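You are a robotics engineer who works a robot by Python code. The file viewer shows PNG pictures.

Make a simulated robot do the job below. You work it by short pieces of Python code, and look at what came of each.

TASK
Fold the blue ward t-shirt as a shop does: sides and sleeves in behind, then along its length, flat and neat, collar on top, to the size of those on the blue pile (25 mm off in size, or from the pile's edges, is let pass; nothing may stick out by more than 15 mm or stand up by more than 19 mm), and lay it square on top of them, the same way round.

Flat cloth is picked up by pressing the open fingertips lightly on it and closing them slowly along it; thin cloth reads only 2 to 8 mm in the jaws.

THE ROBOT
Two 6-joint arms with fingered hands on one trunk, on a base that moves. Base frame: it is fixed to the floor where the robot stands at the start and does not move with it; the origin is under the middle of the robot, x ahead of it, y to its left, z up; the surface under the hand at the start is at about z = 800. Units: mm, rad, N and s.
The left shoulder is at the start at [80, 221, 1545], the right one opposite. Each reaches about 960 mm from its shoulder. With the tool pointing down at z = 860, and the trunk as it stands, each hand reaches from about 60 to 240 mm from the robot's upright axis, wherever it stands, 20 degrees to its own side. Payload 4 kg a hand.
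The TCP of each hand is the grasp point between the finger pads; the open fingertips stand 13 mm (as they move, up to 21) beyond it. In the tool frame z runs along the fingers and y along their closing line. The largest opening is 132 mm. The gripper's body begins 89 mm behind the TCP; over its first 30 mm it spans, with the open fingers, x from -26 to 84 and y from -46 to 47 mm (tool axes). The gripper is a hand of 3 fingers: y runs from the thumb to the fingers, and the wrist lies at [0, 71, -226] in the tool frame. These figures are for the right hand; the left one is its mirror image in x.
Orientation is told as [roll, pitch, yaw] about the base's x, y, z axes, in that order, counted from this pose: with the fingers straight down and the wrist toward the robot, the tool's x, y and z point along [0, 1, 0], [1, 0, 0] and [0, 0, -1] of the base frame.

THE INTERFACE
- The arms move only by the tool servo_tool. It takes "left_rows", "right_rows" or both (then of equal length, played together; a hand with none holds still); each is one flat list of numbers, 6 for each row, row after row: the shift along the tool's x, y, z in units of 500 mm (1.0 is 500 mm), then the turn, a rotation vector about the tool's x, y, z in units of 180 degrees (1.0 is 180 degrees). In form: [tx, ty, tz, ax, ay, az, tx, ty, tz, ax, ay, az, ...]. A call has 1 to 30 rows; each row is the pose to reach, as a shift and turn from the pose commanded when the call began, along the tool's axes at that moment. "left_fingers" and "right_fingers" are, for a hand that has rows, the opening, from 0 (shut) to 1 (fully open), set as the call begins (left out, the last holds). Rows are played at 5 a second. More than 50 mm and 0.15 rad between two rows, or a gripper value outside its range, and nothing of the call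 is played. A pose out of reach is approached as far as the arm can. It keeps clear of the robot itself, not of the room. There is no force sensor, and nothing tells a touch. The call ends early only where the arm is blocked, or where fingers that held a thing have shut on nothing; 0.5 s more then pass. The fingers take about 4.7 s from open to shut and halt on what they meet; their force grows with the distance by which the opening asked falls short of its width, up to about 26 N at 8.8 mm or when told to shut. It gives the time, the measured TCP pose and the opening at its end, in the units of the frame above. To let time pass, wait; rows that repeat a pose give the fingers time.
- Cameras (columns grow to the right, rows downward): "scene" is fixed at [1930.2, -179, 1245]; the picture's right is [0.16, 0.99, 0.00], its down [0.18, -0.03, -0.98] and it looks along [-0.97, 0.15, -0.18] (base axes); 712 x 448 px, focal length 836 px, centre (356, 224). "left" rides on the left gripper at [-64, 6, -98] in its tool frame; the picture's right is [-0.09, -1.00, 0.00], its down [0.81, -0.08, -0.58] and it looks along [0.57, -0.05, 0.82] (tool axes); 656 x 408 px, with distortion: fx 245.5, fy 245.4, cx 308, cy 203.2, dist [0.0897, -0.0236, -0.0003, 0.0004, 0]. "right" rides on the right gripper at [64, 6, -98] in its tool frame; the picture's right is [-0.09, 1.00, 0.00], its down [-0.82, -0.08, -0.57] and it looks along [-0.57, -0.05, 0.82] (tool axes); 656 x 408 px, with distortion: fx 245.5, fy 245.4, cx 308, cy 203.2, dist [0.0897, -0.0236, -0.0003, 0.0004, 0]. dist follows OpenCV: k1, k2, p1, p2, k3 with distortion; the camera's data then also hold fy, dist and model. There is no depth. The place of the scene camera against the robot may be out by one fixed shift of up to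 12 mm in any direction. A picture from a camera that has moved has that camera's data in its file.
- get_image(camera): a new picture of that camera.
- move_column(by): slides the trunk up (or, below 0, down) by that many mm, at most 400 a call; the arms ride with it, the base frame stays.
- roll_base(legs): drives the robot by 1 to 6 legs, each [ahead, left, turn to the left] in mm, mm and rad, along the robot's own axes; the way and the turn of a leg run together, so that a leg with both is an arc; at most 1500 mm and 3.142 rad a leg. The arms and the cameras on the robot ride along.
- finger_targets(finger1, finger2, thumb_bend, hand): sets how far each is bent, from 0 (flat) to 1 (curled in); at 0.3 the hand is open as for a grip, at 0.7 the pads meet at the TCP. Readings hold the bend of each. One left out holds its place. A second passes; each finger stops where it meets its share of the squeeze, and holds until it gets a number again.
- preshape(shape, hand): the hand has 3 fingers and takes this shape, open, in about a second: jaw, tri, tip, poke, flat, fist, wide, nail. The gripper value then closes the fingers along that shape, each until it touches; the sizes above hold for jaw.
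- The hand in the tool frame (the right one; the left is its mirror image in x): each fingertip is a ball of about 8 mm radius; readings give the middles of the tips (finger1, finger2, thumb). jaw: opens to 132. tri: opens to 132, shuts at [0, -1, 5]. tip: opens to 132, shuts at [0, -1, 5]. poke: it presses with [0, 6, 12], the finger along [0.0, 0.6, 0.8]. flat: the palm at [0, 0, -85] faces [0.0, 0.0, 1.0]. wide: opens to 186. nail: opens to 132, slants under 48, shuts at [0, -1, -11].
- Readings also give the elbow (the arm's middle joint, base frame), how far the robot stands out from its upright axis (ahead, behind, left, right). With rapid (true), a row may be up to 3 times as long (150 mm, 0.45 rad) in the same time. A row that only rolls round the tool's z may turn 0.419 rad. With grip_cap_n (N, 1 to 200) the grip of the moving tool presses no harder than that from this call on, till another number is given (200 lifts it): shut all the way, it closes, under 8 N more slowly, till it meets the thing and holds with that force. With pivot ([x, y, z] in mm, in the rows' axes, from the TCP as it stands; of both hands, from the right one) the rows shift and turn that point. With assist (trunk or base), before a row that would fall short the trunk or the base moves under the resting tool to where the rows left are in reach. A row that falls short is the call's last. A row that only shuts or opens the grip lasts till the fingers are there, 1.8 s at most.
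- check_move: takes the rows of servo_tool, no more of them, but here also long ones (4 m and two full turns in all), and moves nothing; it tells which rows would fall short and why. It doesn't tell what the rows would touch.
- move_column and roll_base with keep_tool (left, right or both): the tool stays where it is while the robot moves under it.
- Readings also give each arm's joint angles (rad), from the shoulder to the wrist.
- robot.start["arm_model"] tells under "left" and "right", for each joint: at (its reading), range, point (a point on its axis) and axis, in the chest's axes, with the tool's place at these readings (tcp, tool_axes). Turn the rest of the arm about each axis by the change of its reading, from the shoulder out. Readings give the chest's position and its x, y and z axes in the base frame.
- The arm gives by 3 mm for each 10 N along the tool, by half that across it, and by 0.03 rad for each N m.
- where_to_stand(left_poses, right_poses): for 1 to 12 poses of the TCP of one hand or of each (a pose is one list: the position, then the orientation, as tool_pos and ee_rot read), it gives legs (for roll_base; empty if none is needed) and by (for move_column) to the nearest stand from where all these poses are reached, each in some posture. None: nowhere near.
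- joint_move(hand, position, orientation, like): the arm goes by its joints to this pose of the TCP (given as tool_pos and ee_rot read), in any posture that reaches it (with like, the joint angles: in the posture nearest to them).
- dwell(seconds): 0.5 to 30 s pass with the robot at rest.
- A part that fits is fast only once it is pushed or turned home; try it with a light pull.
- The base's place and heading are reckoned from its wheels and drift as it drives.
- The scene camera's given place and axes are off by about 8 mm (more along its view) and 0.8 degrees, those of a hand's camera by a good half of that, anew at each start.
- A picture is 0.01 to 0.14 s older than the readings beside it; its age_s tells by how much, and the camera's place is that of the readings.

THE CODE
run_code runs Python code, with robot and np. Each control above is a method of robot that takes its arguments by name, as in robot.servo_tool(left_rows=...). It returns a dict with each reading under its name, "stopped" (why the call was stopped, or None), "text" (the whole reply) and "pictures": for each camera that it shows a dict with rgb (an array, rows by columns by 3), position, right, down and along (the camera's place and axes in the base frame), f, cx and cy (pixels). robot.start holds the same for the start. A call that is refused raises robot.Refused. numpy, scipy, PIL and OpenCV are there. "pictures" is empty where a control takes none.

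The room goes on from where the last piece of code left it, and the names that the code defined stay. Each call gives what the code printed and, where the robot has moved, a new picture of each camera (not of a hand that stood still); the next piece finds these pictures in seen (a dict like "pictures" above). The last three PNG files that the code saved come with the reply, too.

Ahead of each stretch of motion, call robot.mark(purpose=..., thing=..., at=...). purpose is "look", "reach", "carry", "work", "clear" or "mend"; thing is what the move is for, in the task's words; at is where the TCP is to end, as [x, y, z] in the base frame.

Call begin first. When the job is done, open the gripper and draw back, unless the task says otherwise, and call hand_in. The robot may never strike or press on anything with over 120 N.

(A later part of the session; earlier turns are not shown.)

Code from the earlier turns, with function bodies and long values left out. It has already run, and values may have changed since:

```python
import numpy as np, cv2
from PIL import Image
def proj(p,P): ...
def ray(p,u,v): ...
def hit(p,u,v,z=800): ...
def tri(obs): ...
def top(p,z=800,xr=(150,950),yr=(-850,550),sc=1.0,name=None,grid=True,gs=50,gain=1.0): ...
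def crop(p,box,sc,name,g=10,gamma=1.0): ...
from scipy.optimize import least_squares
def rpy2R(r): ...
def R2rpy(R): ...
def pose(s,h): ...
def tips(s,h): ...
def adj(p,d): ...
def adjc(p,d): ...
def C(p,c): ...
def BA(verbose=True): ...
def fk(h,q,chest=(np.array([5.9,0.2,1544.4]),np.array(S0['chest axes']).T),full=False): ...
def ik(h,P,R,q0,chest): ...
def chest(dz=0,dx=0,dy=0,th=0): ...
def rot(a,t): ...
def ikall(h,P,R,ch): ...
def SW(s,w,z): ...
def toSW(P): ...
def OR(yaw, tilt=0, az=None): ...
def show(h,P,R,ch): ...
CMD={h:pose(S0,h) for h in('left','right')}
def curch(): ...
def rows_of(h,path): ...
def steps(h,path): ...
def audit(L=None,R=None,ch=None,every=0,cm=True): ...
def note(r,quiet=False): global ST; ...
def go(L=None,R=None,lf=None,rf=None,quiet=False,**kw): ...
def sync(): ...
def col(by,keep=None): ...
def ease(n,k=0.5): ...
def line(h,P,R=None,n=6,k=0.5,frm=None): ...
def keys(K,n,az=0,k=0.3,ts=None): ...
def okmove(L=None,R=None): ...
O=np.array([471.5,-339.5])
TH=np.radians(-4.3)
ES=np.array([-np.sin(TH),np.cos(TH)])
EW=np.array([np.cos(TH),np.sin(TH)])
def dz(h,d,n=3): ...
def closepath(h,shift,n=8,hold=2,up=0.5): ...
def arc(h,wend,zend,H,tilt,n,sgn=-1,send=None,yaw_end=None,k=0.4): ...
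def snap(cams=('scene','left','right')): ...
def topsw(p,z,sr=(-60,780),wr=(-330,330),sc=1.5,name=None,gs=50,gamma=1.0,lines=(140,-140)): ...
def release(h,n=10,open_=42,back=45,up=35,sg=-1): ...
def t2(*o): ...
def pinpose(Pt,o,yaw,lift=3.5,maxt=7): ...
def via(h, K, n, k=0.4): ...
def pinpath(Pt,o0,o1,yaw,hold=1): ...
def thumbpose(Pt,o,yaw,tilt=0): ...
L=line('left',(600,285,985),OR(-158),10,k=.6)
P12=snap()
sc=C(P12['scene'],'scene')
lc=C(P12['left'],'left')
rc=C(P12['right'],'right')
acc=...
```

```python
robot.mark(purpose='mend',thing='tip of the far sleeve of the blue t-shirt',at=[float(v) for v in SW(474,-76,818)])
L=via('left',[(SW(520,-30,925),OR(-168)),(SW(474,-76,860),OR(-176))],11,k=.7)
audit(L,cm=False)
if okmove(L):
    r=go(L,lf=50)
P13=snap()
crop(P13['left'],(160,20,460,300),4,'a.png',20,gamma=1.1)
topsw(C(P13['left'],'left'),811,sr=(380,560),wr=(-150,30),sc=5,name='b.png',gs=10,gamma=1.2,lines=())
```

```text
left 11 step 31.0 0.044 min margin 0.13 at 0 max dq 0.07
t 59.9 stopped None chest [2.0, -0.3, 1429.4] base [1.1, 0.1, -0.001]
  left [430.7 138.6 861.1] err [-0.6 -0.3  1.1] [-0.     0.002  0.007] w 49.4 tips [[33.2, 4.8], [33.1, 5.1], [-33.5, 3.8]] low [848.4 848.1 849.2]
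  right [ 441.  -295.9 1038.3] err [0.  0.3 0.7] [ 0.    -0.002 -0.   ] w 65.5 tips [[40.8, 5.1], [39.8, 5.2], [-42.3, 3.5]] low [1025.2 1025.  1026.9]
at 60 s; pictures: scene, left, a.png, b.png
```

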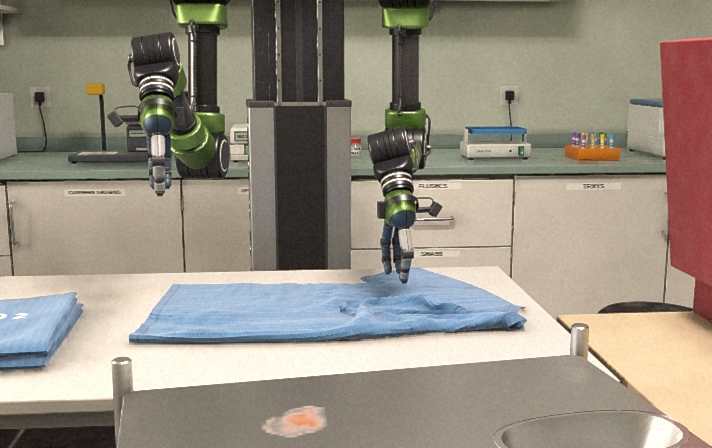

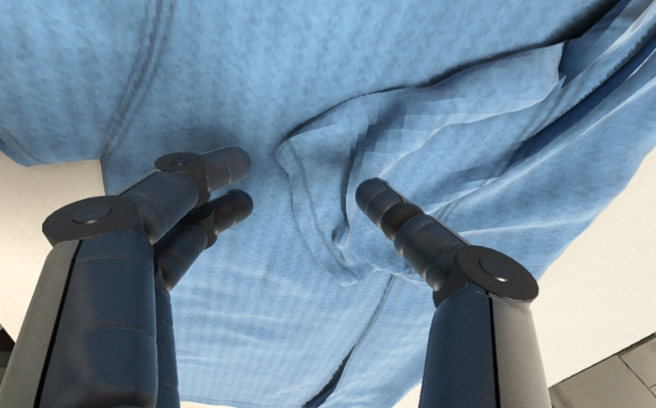

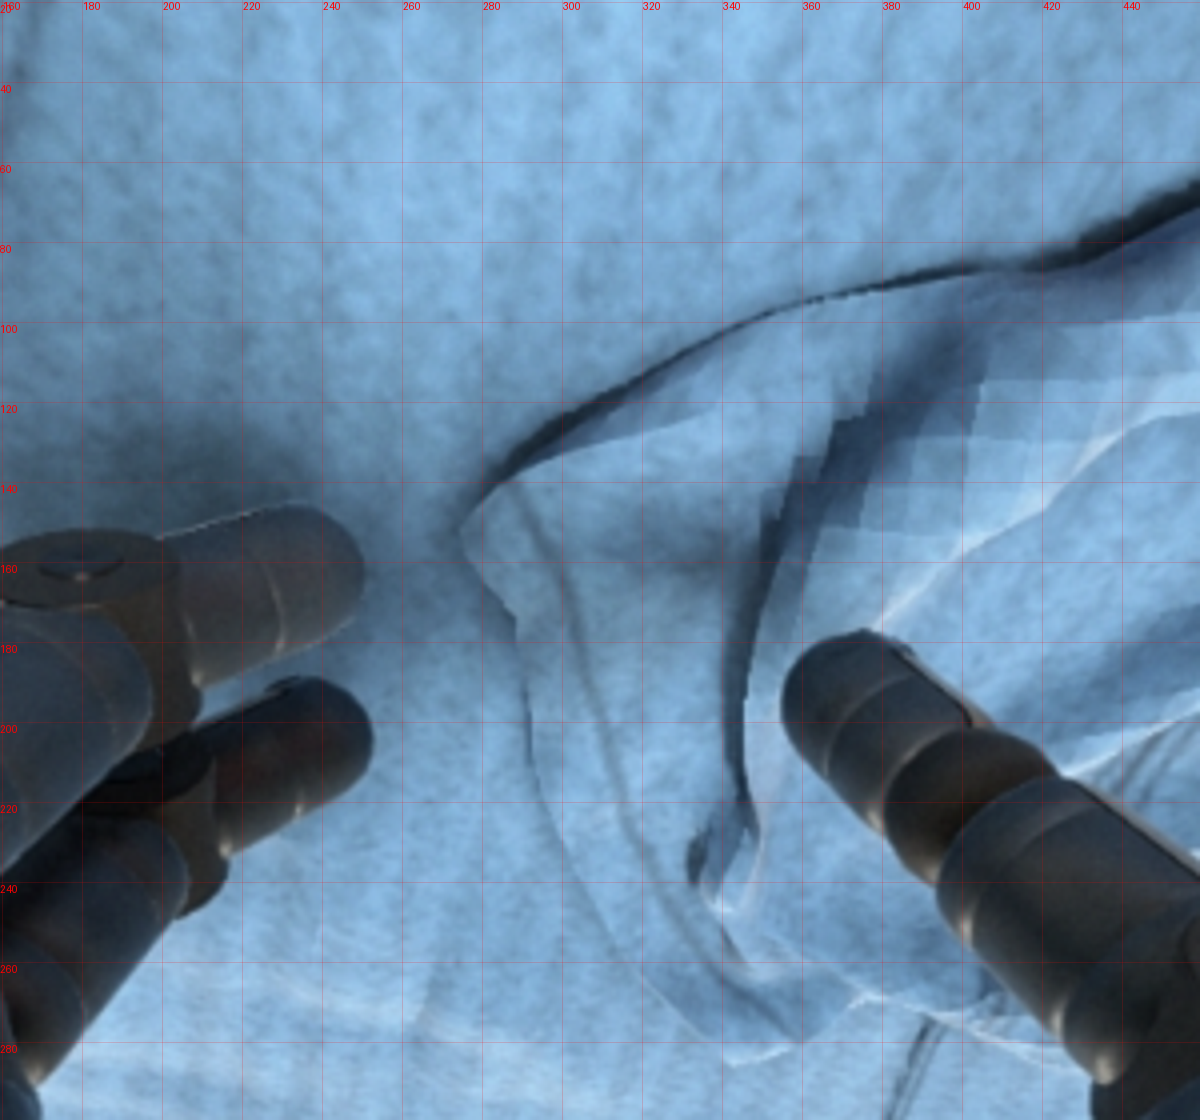

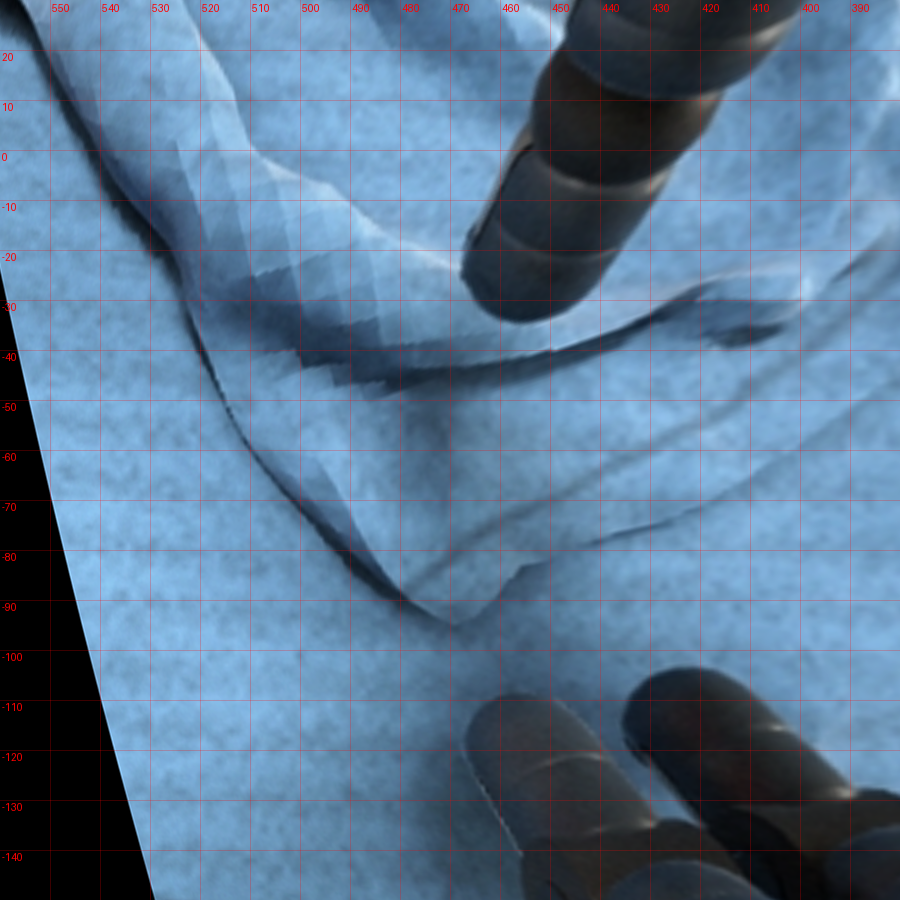

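```python
p,Rr=thumbpose(SW(473,-57,812.3),32,-178,1.6)
L=line('left',p,Rr,6,k=.8)
if okmove(L):
    r=go(L,lf=32)
    r=go(closepath('left',-15,n=6,hold=2,up=0.3),lf=0)
P14=snap()
crop(P14['left'],(180,60,440,300),4,'a.png',0,gamma=0.9)
```

```text
t 61.5 stopped None chest [1.9, -0.3, 1429.4] base [1.1, 0.1, -0.001]
  left [424.7 135.1 818.6] err [-0.6 -0.5  1.4] [-0.004 -0.004 -0.   ] w 33.0 tips [[23.9, 4.8], [24.5, 5.5], [-25.1, 4.5]] low [806.3 805.7 805.5]
  right [ 440.9 -295.9 1038.3] err [-0.1  0.3  0.7] [ 0.    -0.002 -0.   ] w 65.5 tips [[40.8, 5.1], [39.8, 5.2], [-42.3, 3.5]] low [1025.2 1025.  1026.9]
t 63.6 stopped None chest [1.9, -0.4, 1429.4] base [1.1, 0.1, -0.001]
  left [439.9 135.6 818.9] err [-0.4 -0.5  1.4] [-0.004 -0.004 -0.   ] w 0.0 tips [[6.0, 6.3], [5.5, 5.9], [-5.7, 5.9]] low [804.7 805.2 804.9]
  right [ 440.9 -296.  1038.2] err [-0.1  0.2  0.6] [ 0.    -0.002 -0.   ] w 65.5 tips [[40.8, 5.1], [39.8, 5.2], [-42.3, 3.5]] low [1025.1 1024.9 1026.8]
at 64 s; pictures: scene, left, a.png
```

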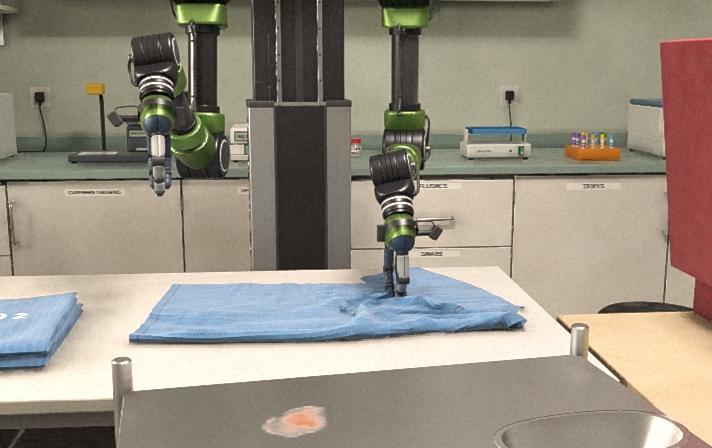

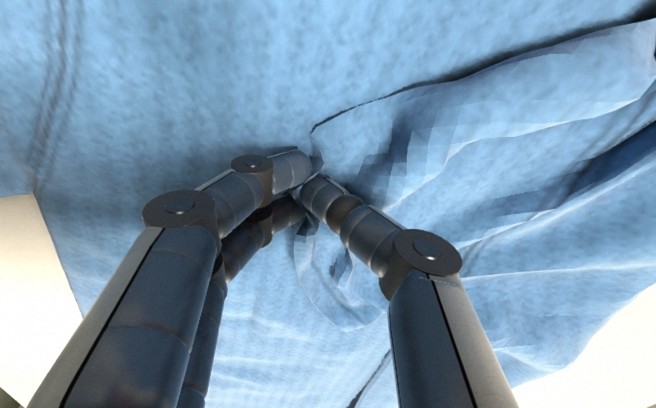

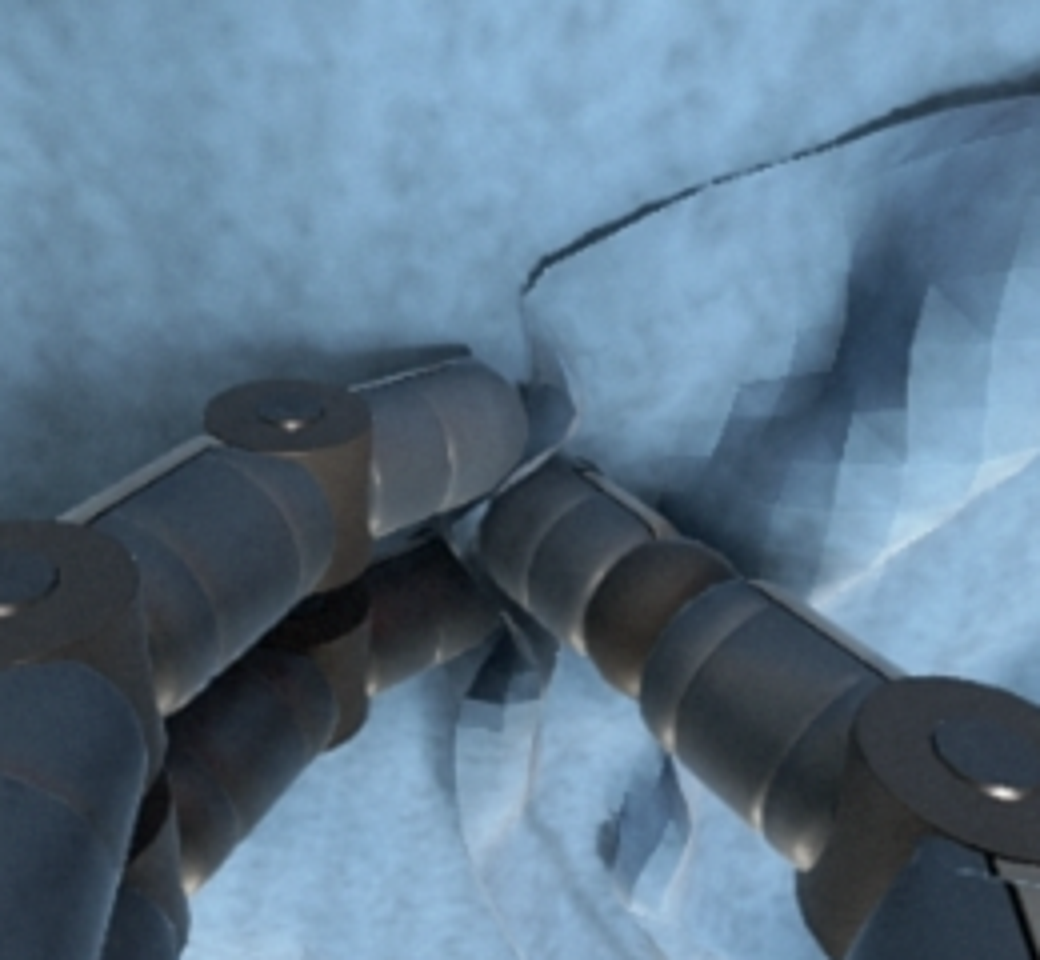

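```python
topsw(C(P12['right'],'right'),803,sr=(-40,760),wr=(-400,220),sc=1.6,name='a.png',lines=())
topsw(C(P13['left'],'left'),803,sr=(380,640),wr=(-360,-120),sc=3.5,name='b.png',gs=20,lines=())
rc=C(P12['right'],'right');lc=C(P12['left'],'left');sc=C(P12['scene'],'scene')
for n,p,uv in[('hemN',rc,(483,80)),('hemFold',rc,(153,41)),('colN',rc,(290,351.5)),('pitN',rc,(383,290)),('cuffN',rc,(406,286)),('tipN',rc,(423,325)),('pitN',C(P13['left'],'left'),(100,159)),('hemN sc',sc,(173.5,284)),('colN sc',sc,(525,307))]:
    X=hit(p,*uv,803.5);print(n,X[:2],toSW(X))
```

```text
hemN [ 233.389 -293.77 ] [  27.748 -240.87 ]
hemFold [ 607.067 -346.892] [  2.793 135.739]
colN [514.973 369.979] [710.742  -9.845]
pitN [294.182 109.315] [ 434.257 -210.47 ]
cuffN [248.459  96.174] [ 417.724 -255.08 ]
tipN [183.738 243.932] [ 560.214 -330.697]
pitN [299.921 106.482] [ 431.862 -204.535]
hemN sc [ 235.035 -291.63 ] [  30.005 -239.388]
colN sc [511.131 363.459] [703.952 -13.187]
at 64 s; pictures: a.png, b.png
```

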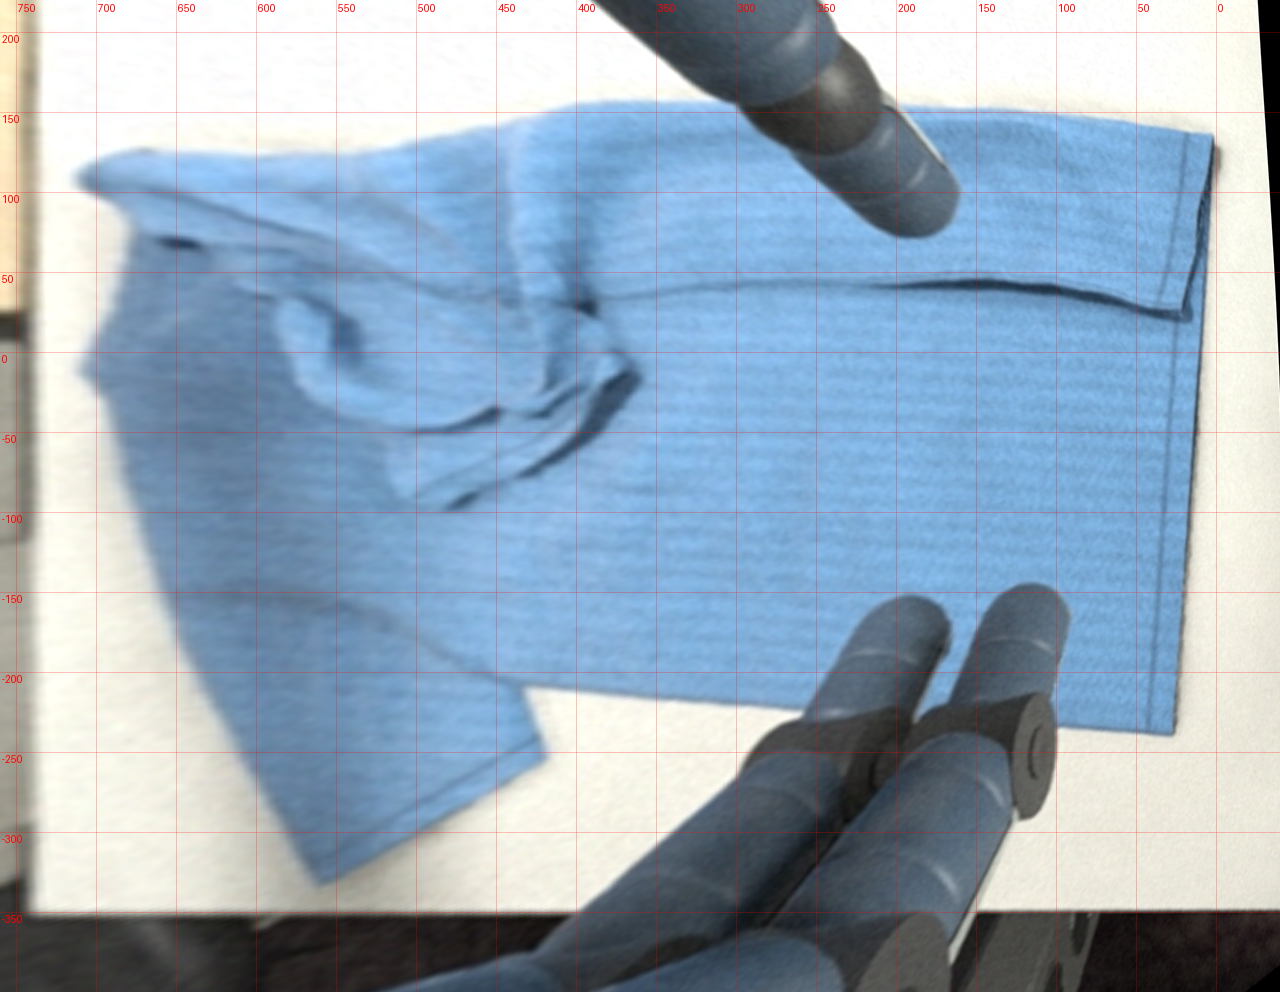

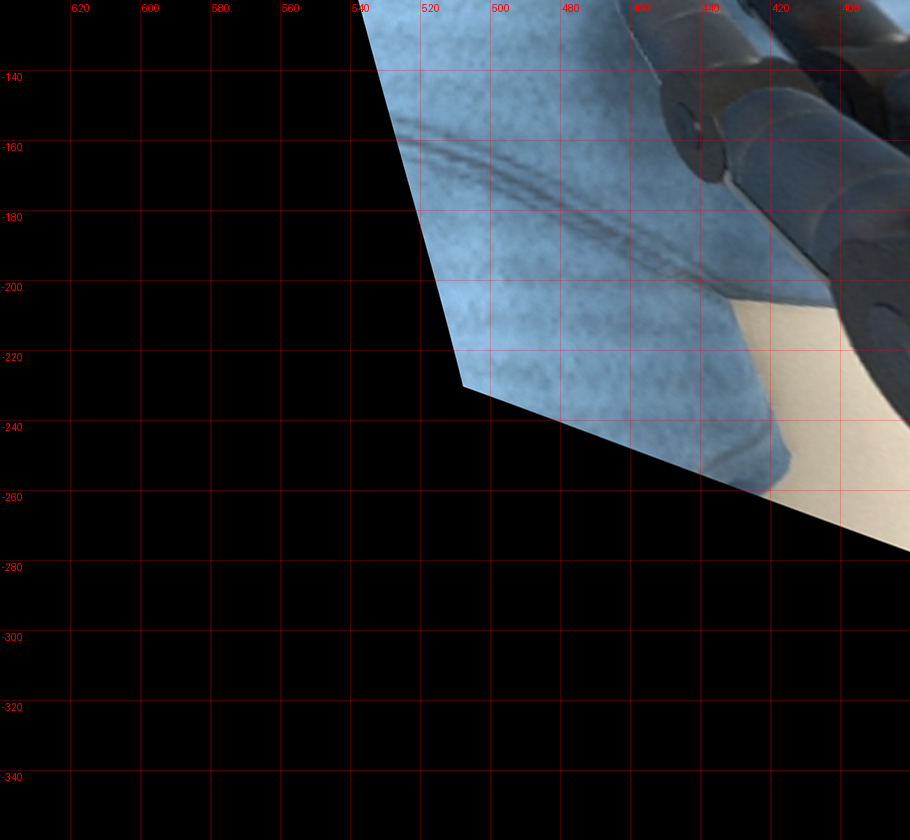

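```python
def setframe(M,X):
    global O,TH,ES,EW
    M=np.array(M,float);X=np.array(X,float)
    def f(v):
        es=np.array([-np.sin(v[2]),np.cos(v[2])]);ew=np.array([np.cos(v[2]),np.sin(v[2])])
        return (v[:2]+M[:,:1]*es+M[:,1:]*ew-X).ravel()
    o=least_squares(f,[*O,TH]);O=o.x[:2];TH=o.x[2]
    ES=np.array([-np.sin(TH),np.cos(TH)]);EW=np.array([np.cos(TH),np.sin(TH)]);print(O,np.degrees(TH),o.fun.reshape(-1,2).round(1).tolist())
old=(O.copy(),TH)
setframe([(0,-251.6),(415,-251),(705,-77),(537,-379)],[(234,-293),(298,107.5),(513,366),(185,243)])
print('fold hem',toSW((607,-347)),'tcp',toSW(CMD['left'][0]))
Rg=CMD['left'][1]
L=via('left',[(SW(490,-85,870),OR(-177)),(SW(525,10,985),OR(-172)),(SW(540,120,1022),OR(-168)),(SW(545,185,1012),OR(-166))],20,k=.4)
audit(L,every=5,cm=False)
if okmove(L):
    robot.mark(purpose='mend',thing='lay the far sleeve of the blue t-shirt again',at=[float(v) for v in L[-1][0]])
    r=go(L[:6])
P15=snap();crop(P15['scene'],(290,200,560,355),5,'c.png',0,gamma=1.2)
```

```text
[ 481.885 -339.799] -8.680493123984668 [[-0.8, -8.8], [-1.6, 0.8], [-0.8, 2.7], [3.3, 5.3]]
fold hem [ 11.764 124.769] tcp [ 464.162 -112.979]
left [446. 141. 828.] q [-0.27 -0.19  1.88 -0.22 -1.05 -2.79] m 0.21 el [  44.  229. 1054.] wr [ 376.  139. 1058.]
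left [496. 166. 905.] q [-0.17 -0.06  1.98 -0.17 -1.24 -2.89] m 0.11 el [  91.  218. 1053.] wr [ 421.  160. 1133.]
left [576. 178. 988.] q [-0.12  0.21  1.9  -0.17 -1.44 -2.91] m 0.09 el [ 192.  206. 1072.] wr [ 502.  168. 1216.]
left [ 683.  176. 1022.] q [-0.11  0.51  1.55 -0.21 -1.39 -2.86] m 0.15 el [ 292.  196. 1122.] wr [ 610.  161. 1250.]
left [ 747.  171. 1012.] q [-0.11  0.68  1.22 -0.24 -1.25 -2.79] m 0.21 el [ 341.  191. 1163.] wr [ 674.  154. 1240.]
left 20 step 24.5 0.014 min margin 0.08 at 8 max dq 0.08
t 65.6 stopped None chest [2.5, -0.4, 1429.4] base [1.1, 0.1, -0.001]
  left [495.  165.2 905.8] err [-0.7 -0.4  1. ] [-0.002  0.004  0.002] w 0.0 tips [[5.0, 5.9], [5.5, 5.9], [-5.7, 5.9]] low [891.9 891.9 891.9]
  right [ 441.  -295.9 1038.3] err [0.  0.3 0.7] [ 0.    -0.002 -0.   ] w 65.5 tips [[40.8, 5.1], [39.8, 5.2], [-42.3, 3.5]] low [1025.2 1025.  1026.9]
at 66 s; pictures: scene, left, c.png
```

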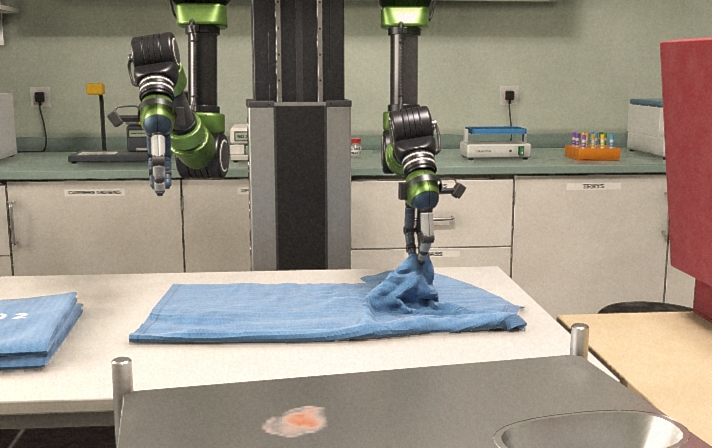

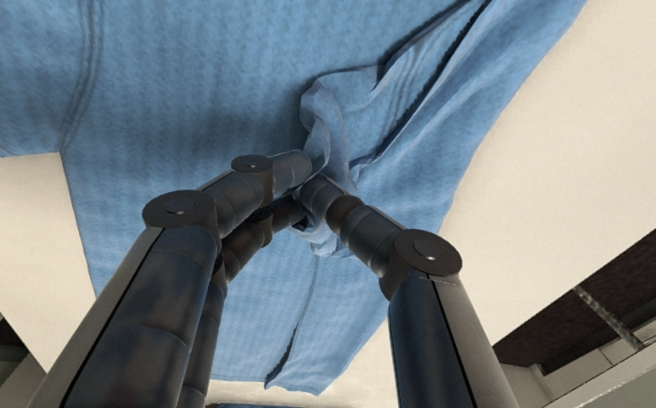

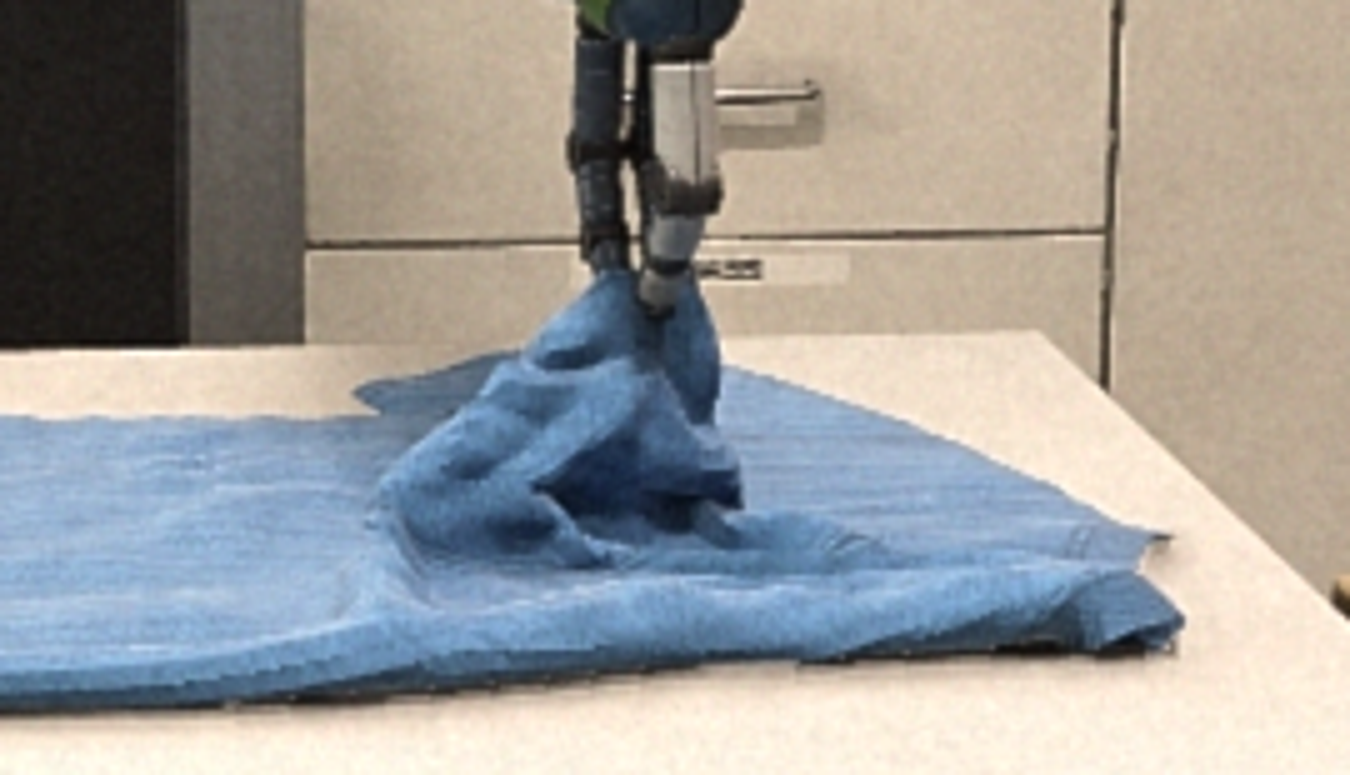

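```python
r=go(L[6:])
P15=snap();crop(P15['scene'],(290,150,560,355),4,'c.png',0,gamma=1.2)
```

```text
t 69.3 stopped None chest [3.6, -0.4, 1429.4] base [1.1, 0.1, -0.001]
  left [ 746.4  171.2 1012.7] err [-0.6  0.2  0.7] [-0.003 -0.001  0.003] w 0.0 tips [[5.0, 5.9], [5.5, 5.9], [-5.7, 5.9]] low [998.8 998.8 998.8]
  right [ 440.7 -296.  1038.4] err [-0.3  0.2  0.8] [ 0.    -0.002 -0.   ] w 65.5 tips [[40.8, 5.1], [39.8, 5.2], [-42.3, 3.5]] low [1025.3 1025.1 1027. ]
at 70 s; pictures: scene, left, c.png
```

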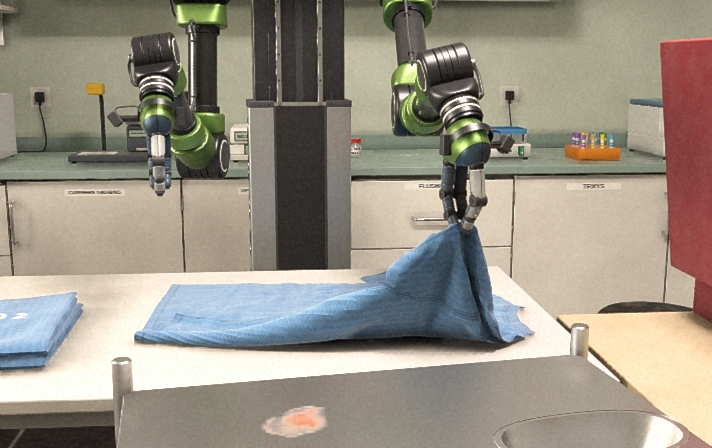

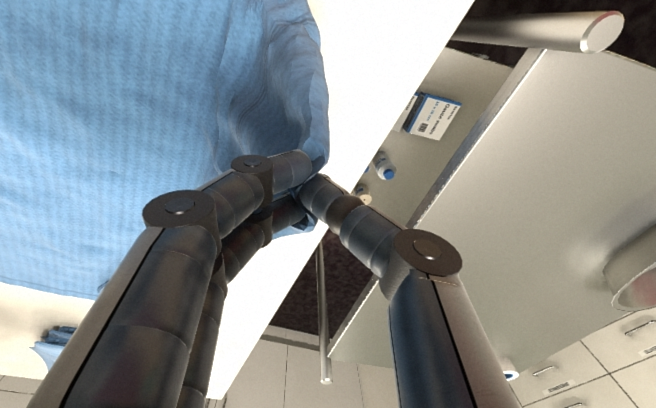

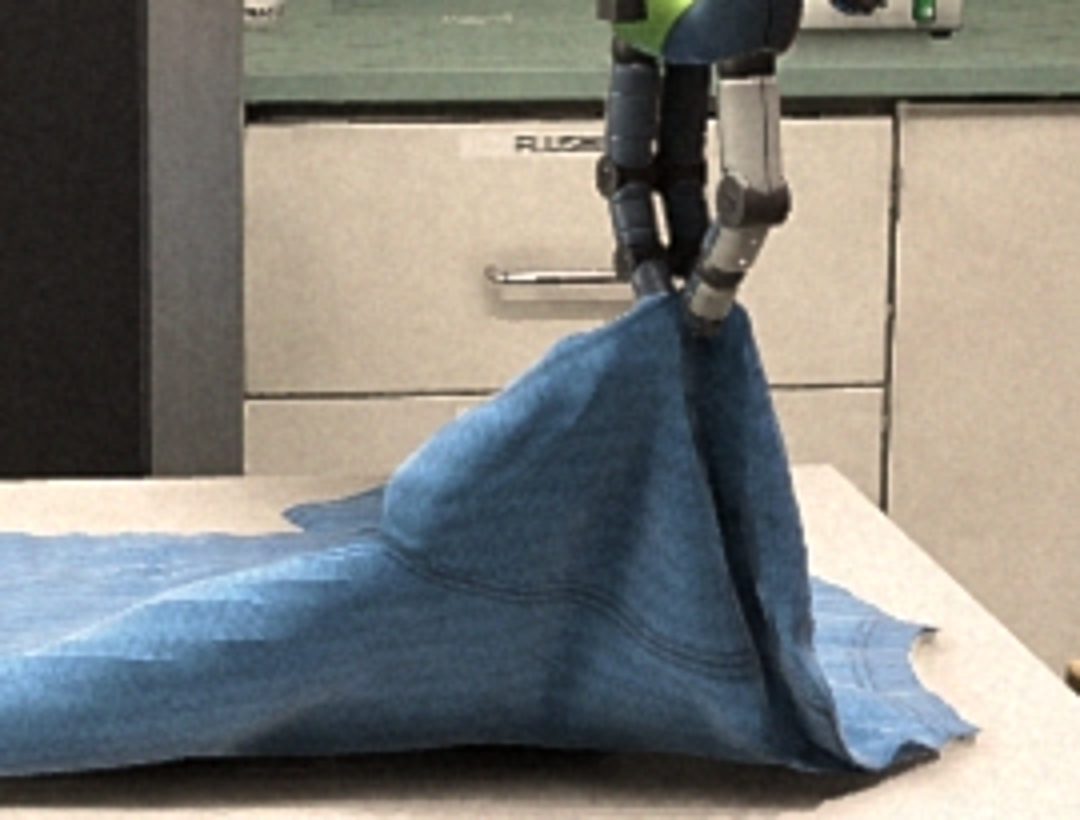

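```python
crop(P15['right'],(130,20,500,408),3,'a.png',0,gamma=1.3)
topsw(C(P15['right'],'right'),805,sr=(-40,760),wr=(-400,220),sc=1.5,name='b.png')
crop(P15['left'],(100,0,400,260),4,'c.png',0,gamma=1.1)
```

```text
at 70 s; pictures: a.png, b.png, c.png
```

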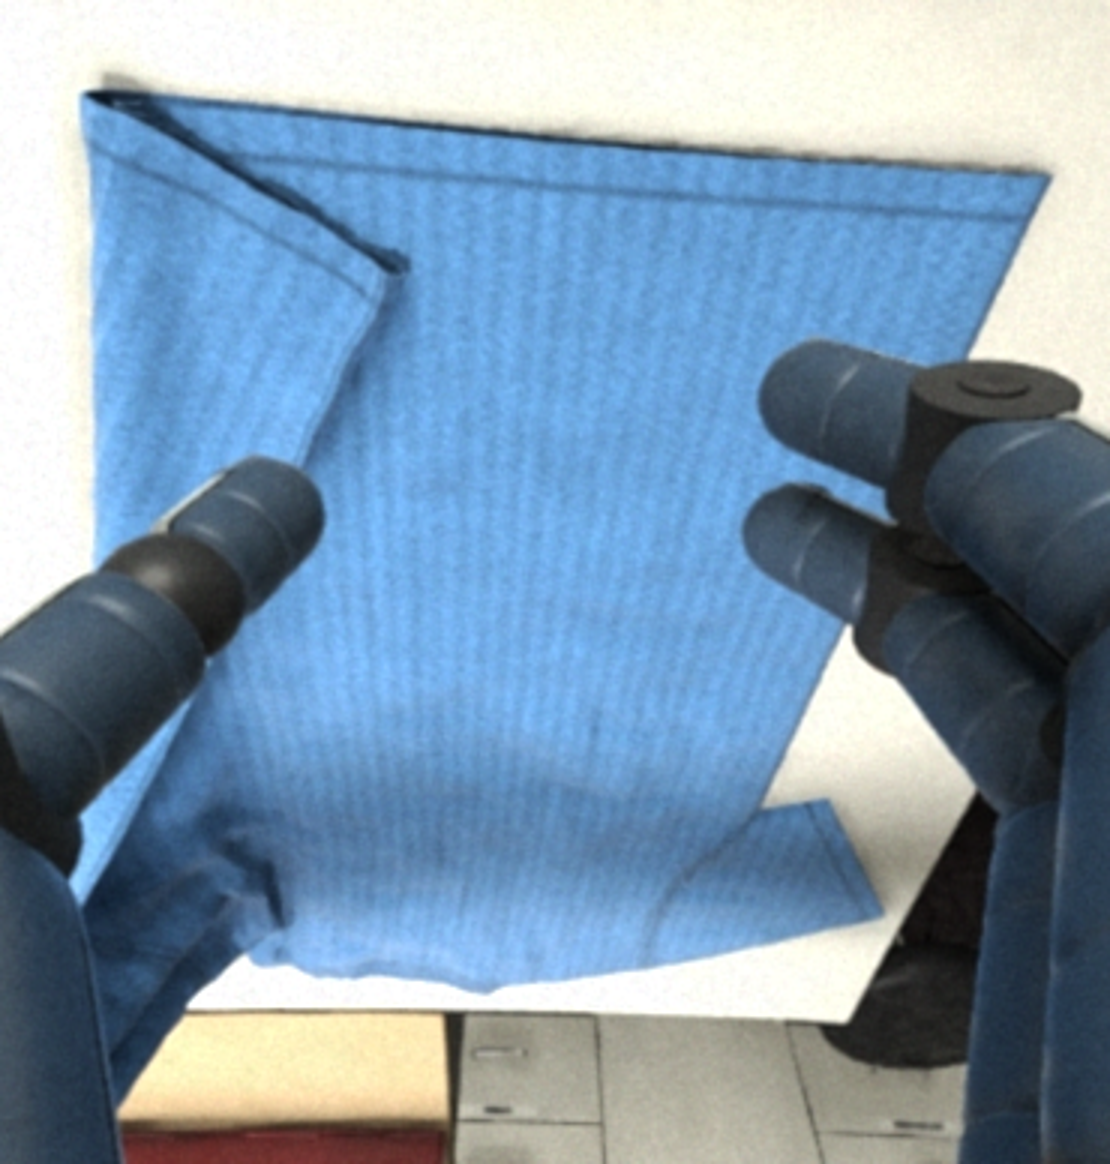

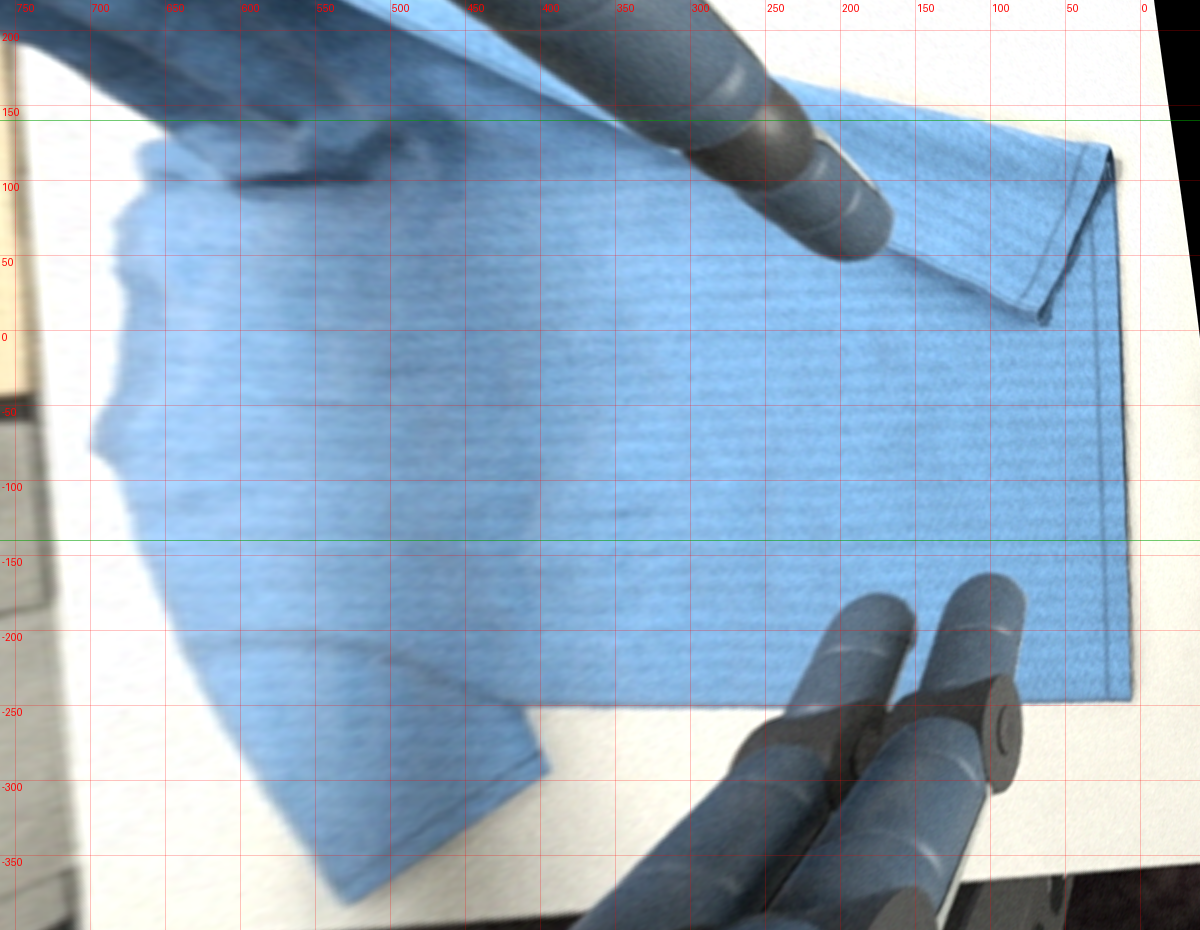

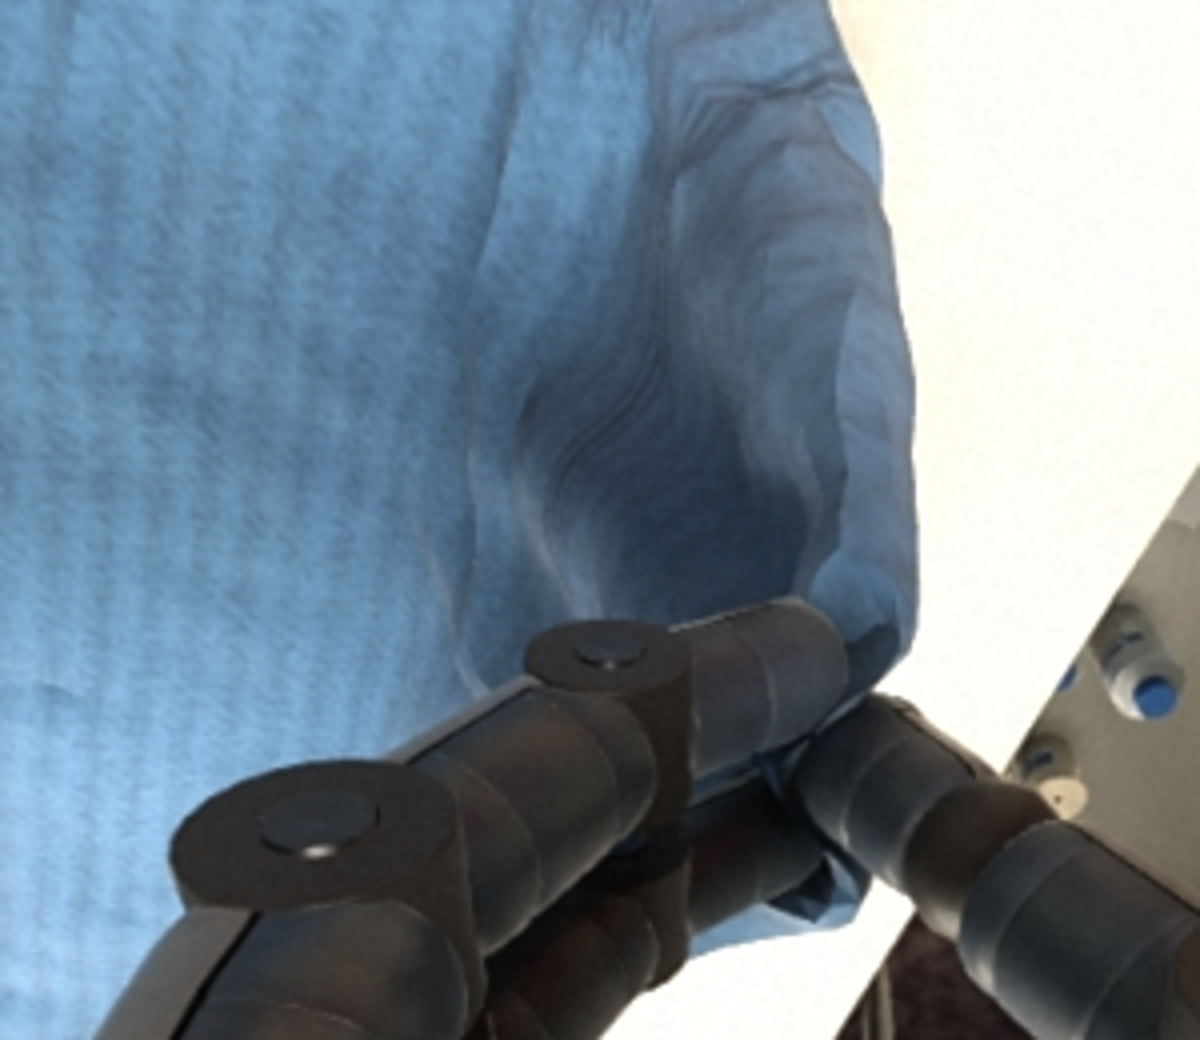

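```python
robot.mark(purpose='mend',thing='hem corner of the far side of the blue t-shirt',at=[float(v) for v in SW(72,22,818)])
R=via('right',[(SW(66,10,930),OR(-172)),(SW(72,22,852),OR(-168))],9,k=.7)
if okmove(R=R): r=go(R=R,rf=32)
P16=snap()
topsw(C(P16['right'],'right'),808,sr=(-20,180),wr=(-60,150),sc=4.5,name='b.png',gs=10,gamma=1.2,lines=())
```

```text
t 71.9 stopped None chest [4.0, -0.5, 1429.4] base [1.1, 0.1, -0.001]
  left [ 746.6  171.2 1012.7] err [-0.4  0.2  0.7] [-0.003 -0.001  0.003] w 0.0 tips [[5.0, 5.9], [5.5, 5.9], [-5.7, 5.9]] low [998.8 998.8 998.8]
  right [ 514.6 -271.7  852.5] err [0.1 0.2 0.5] [-0.003 -0.001 -0.004] w 32.2 tips [[23.0, 5.3], [23.6, 5.0], [-24.6, 4.1]] low [839.2 839.5 840.4]
at 72 s; pictures: scene, right, b.png
```

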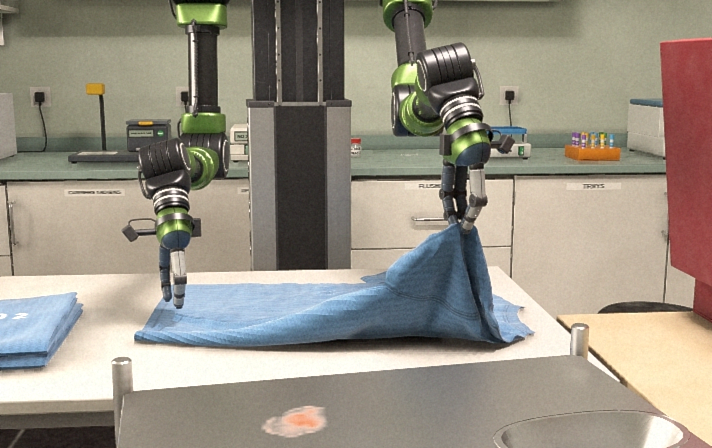

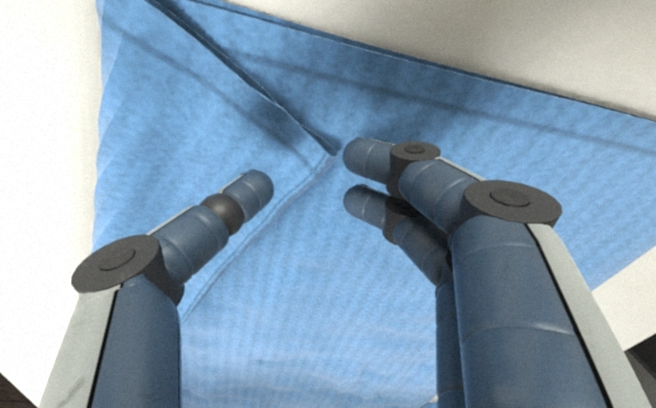

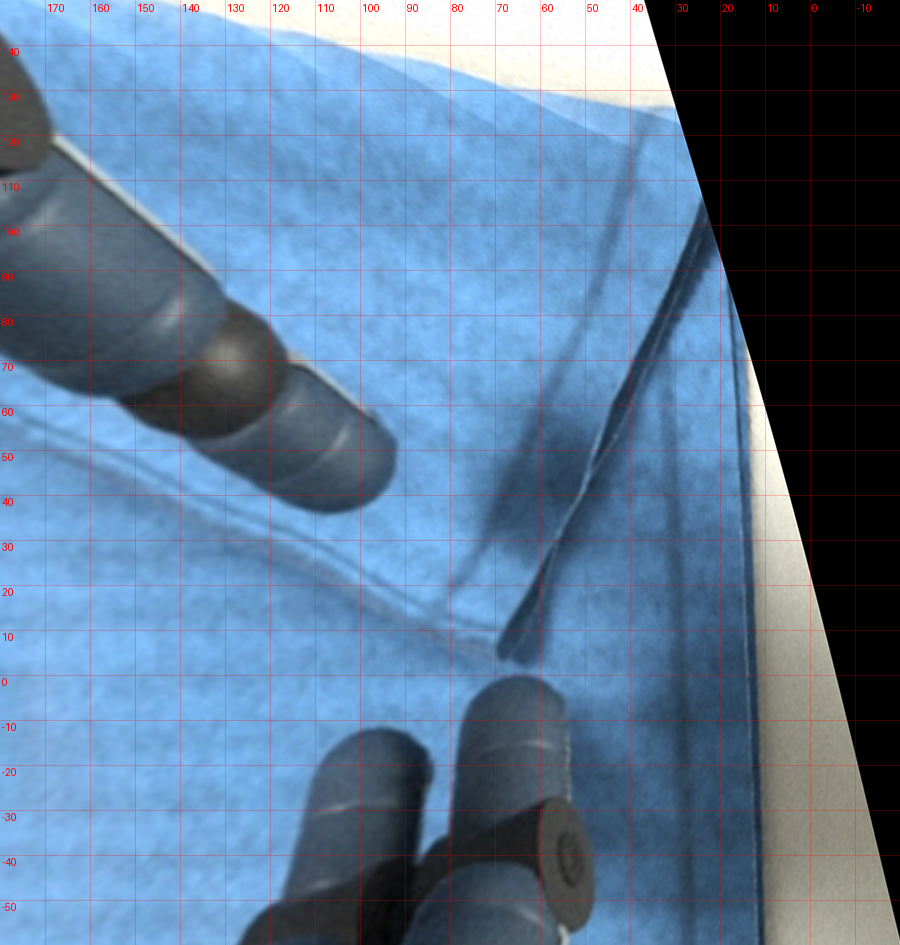

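```python
p,Rr=thumbpose(SW(82,43,812.4),32,-168,1.8)
R=line('right',p,Rr,5,k=.8)
if okmove(R=R):
    r=go(R=R)
    r=go(R=closepath('right',-15,n=6,hold=2,up=0.3),rf=0)
P17=snap()
crop(P17['right'],(180,60,440,300),4,'a.png',0,gamma=0.9)
```

```text
t 73.2 stopped None chest [4.0, -0.4, 1429.5] base [1.1, 0.1, -0.001]
  left [ 746.5  171.2 1012.8] err [-0.5  0.2  0.8] [-0.003 -0.001  0.003] w 0.0 tips [[5.0, 5.9], [5.5, 5.9], [-5.7, 5.9]] low [998.9 998.9 998.9]
  right [ 512.2 -270.7  818.7] err [-0.3 -0.3  1.3] [-0.     0.002 -0.005] w 32.2 tips [[23.0, 5.3], [23.6, 5.0], [-24.6, 4.1]] low [806.2 806.5 805.8]
t 75.4 stopped None chest [3.6, -0.3, 1429.4] base [1.1, 0.1, -0.001]
  left [ 746.3  171.3 1012.7] err [-0.7  0.3  0.7] [-0.003 -0.001  0.003] w 0.0 tips [[5.0, 5.9], [5.5, 5.9], [-5.7, 5.9]] low [998.8 998.8 998.8]
  right [ 527.  -267.4  818.9] err [-0.1 -0.1  1.2] [-0.     0.002 -0.004] w 0.0 tips [[4.2, 7.0], [5.9, 7.2], [-8.0, 5.9]] low [804.  803.9 804.7]
at 76 s; pictures: scene, right, a.png
```

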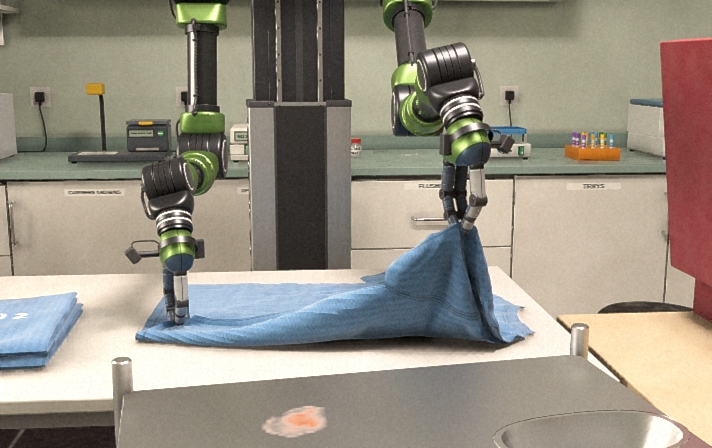

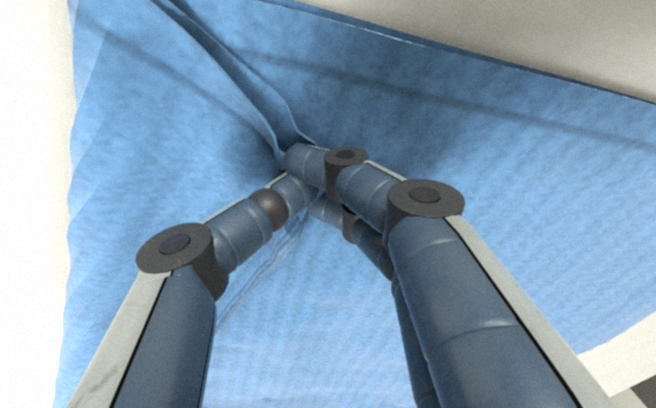

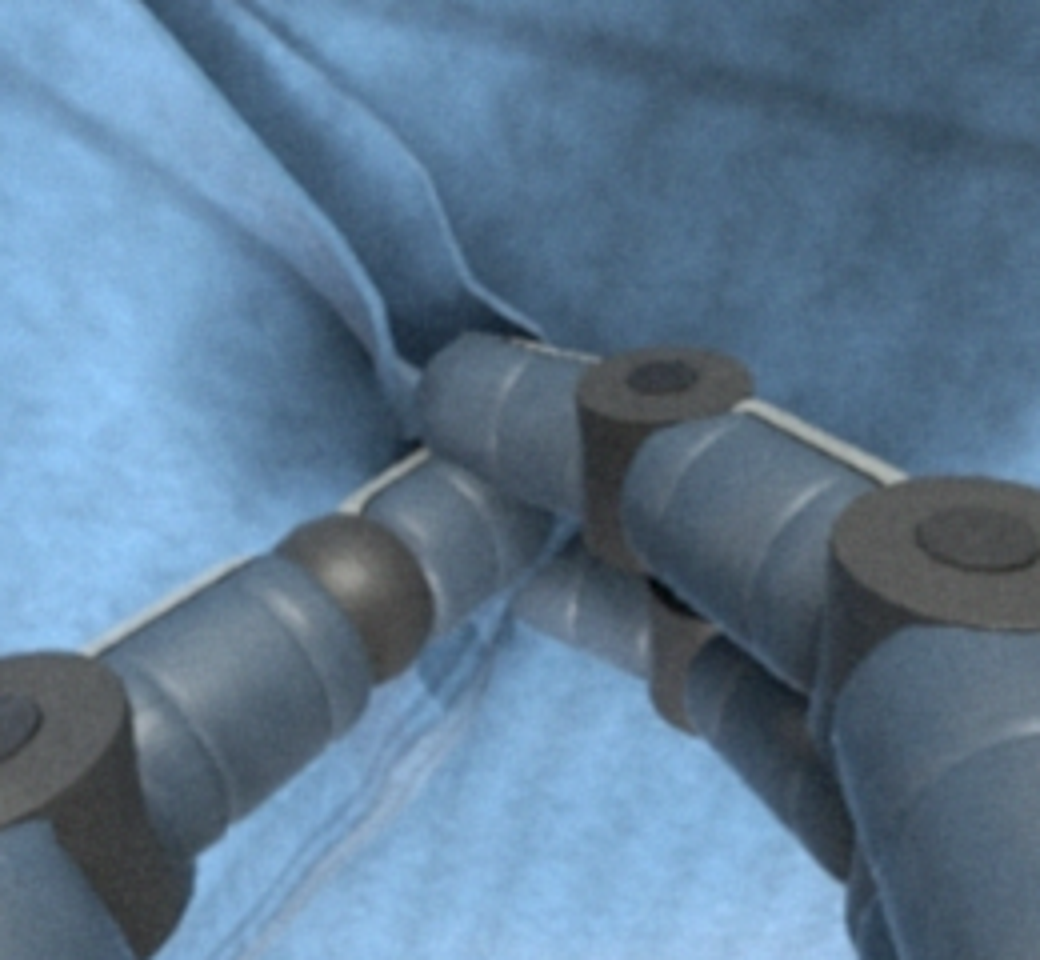

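```python
robot.mark(purpose='work',thing='fold the far side and sleeve of the blue t-shirt in',at=[float(v) for v in SW(28,46,822)])
R=via('right',[(SW(66,45,850),OR(-165)),(SW(40,105,890),OR(-158)),(SW(27,150,895),OR(-155))],10,k=.5)
L=line('left',SW(541,172,1016),None,10)
audit(L,R,cm=False)
if okmove(L,R): r=go(L,R)
P18=snap();crop(P18['scene'],(90,180,560,390),3,'c.png',0)
```

```text
left 10 step 1.8 0.000 min margin 0.21 at 9 max dq 0.01
right 10 step 21.3 0.032 min margin 0.31 at 0 max dq 0.06
t 79.2 stopped None chest [4.8, -0.8, 1429.4] base [1.1, 0.1, -0.001]
  left [ 733.1  169.6 1016.2] err [-0.5  0.6  0.2] [-0.003 -0.001  0.003] w 0.0 tips [[5.0, 5.9], [5.5, 5.9], [-5.7, 5.9]] low [1002.3 1002.3 1002.3]
  right [ 633.9 -336.   895.1] err [-0.3 -0.3  0.1] [ 0.001  0.003 -0.004] w 0.0 tips [[-1.2, 4.2], [5.1, 5.6], [-3.1, 3.0]] low [882.9 881.5 884.1]
at 79 s; pictures: scene, right, left, c.png
```

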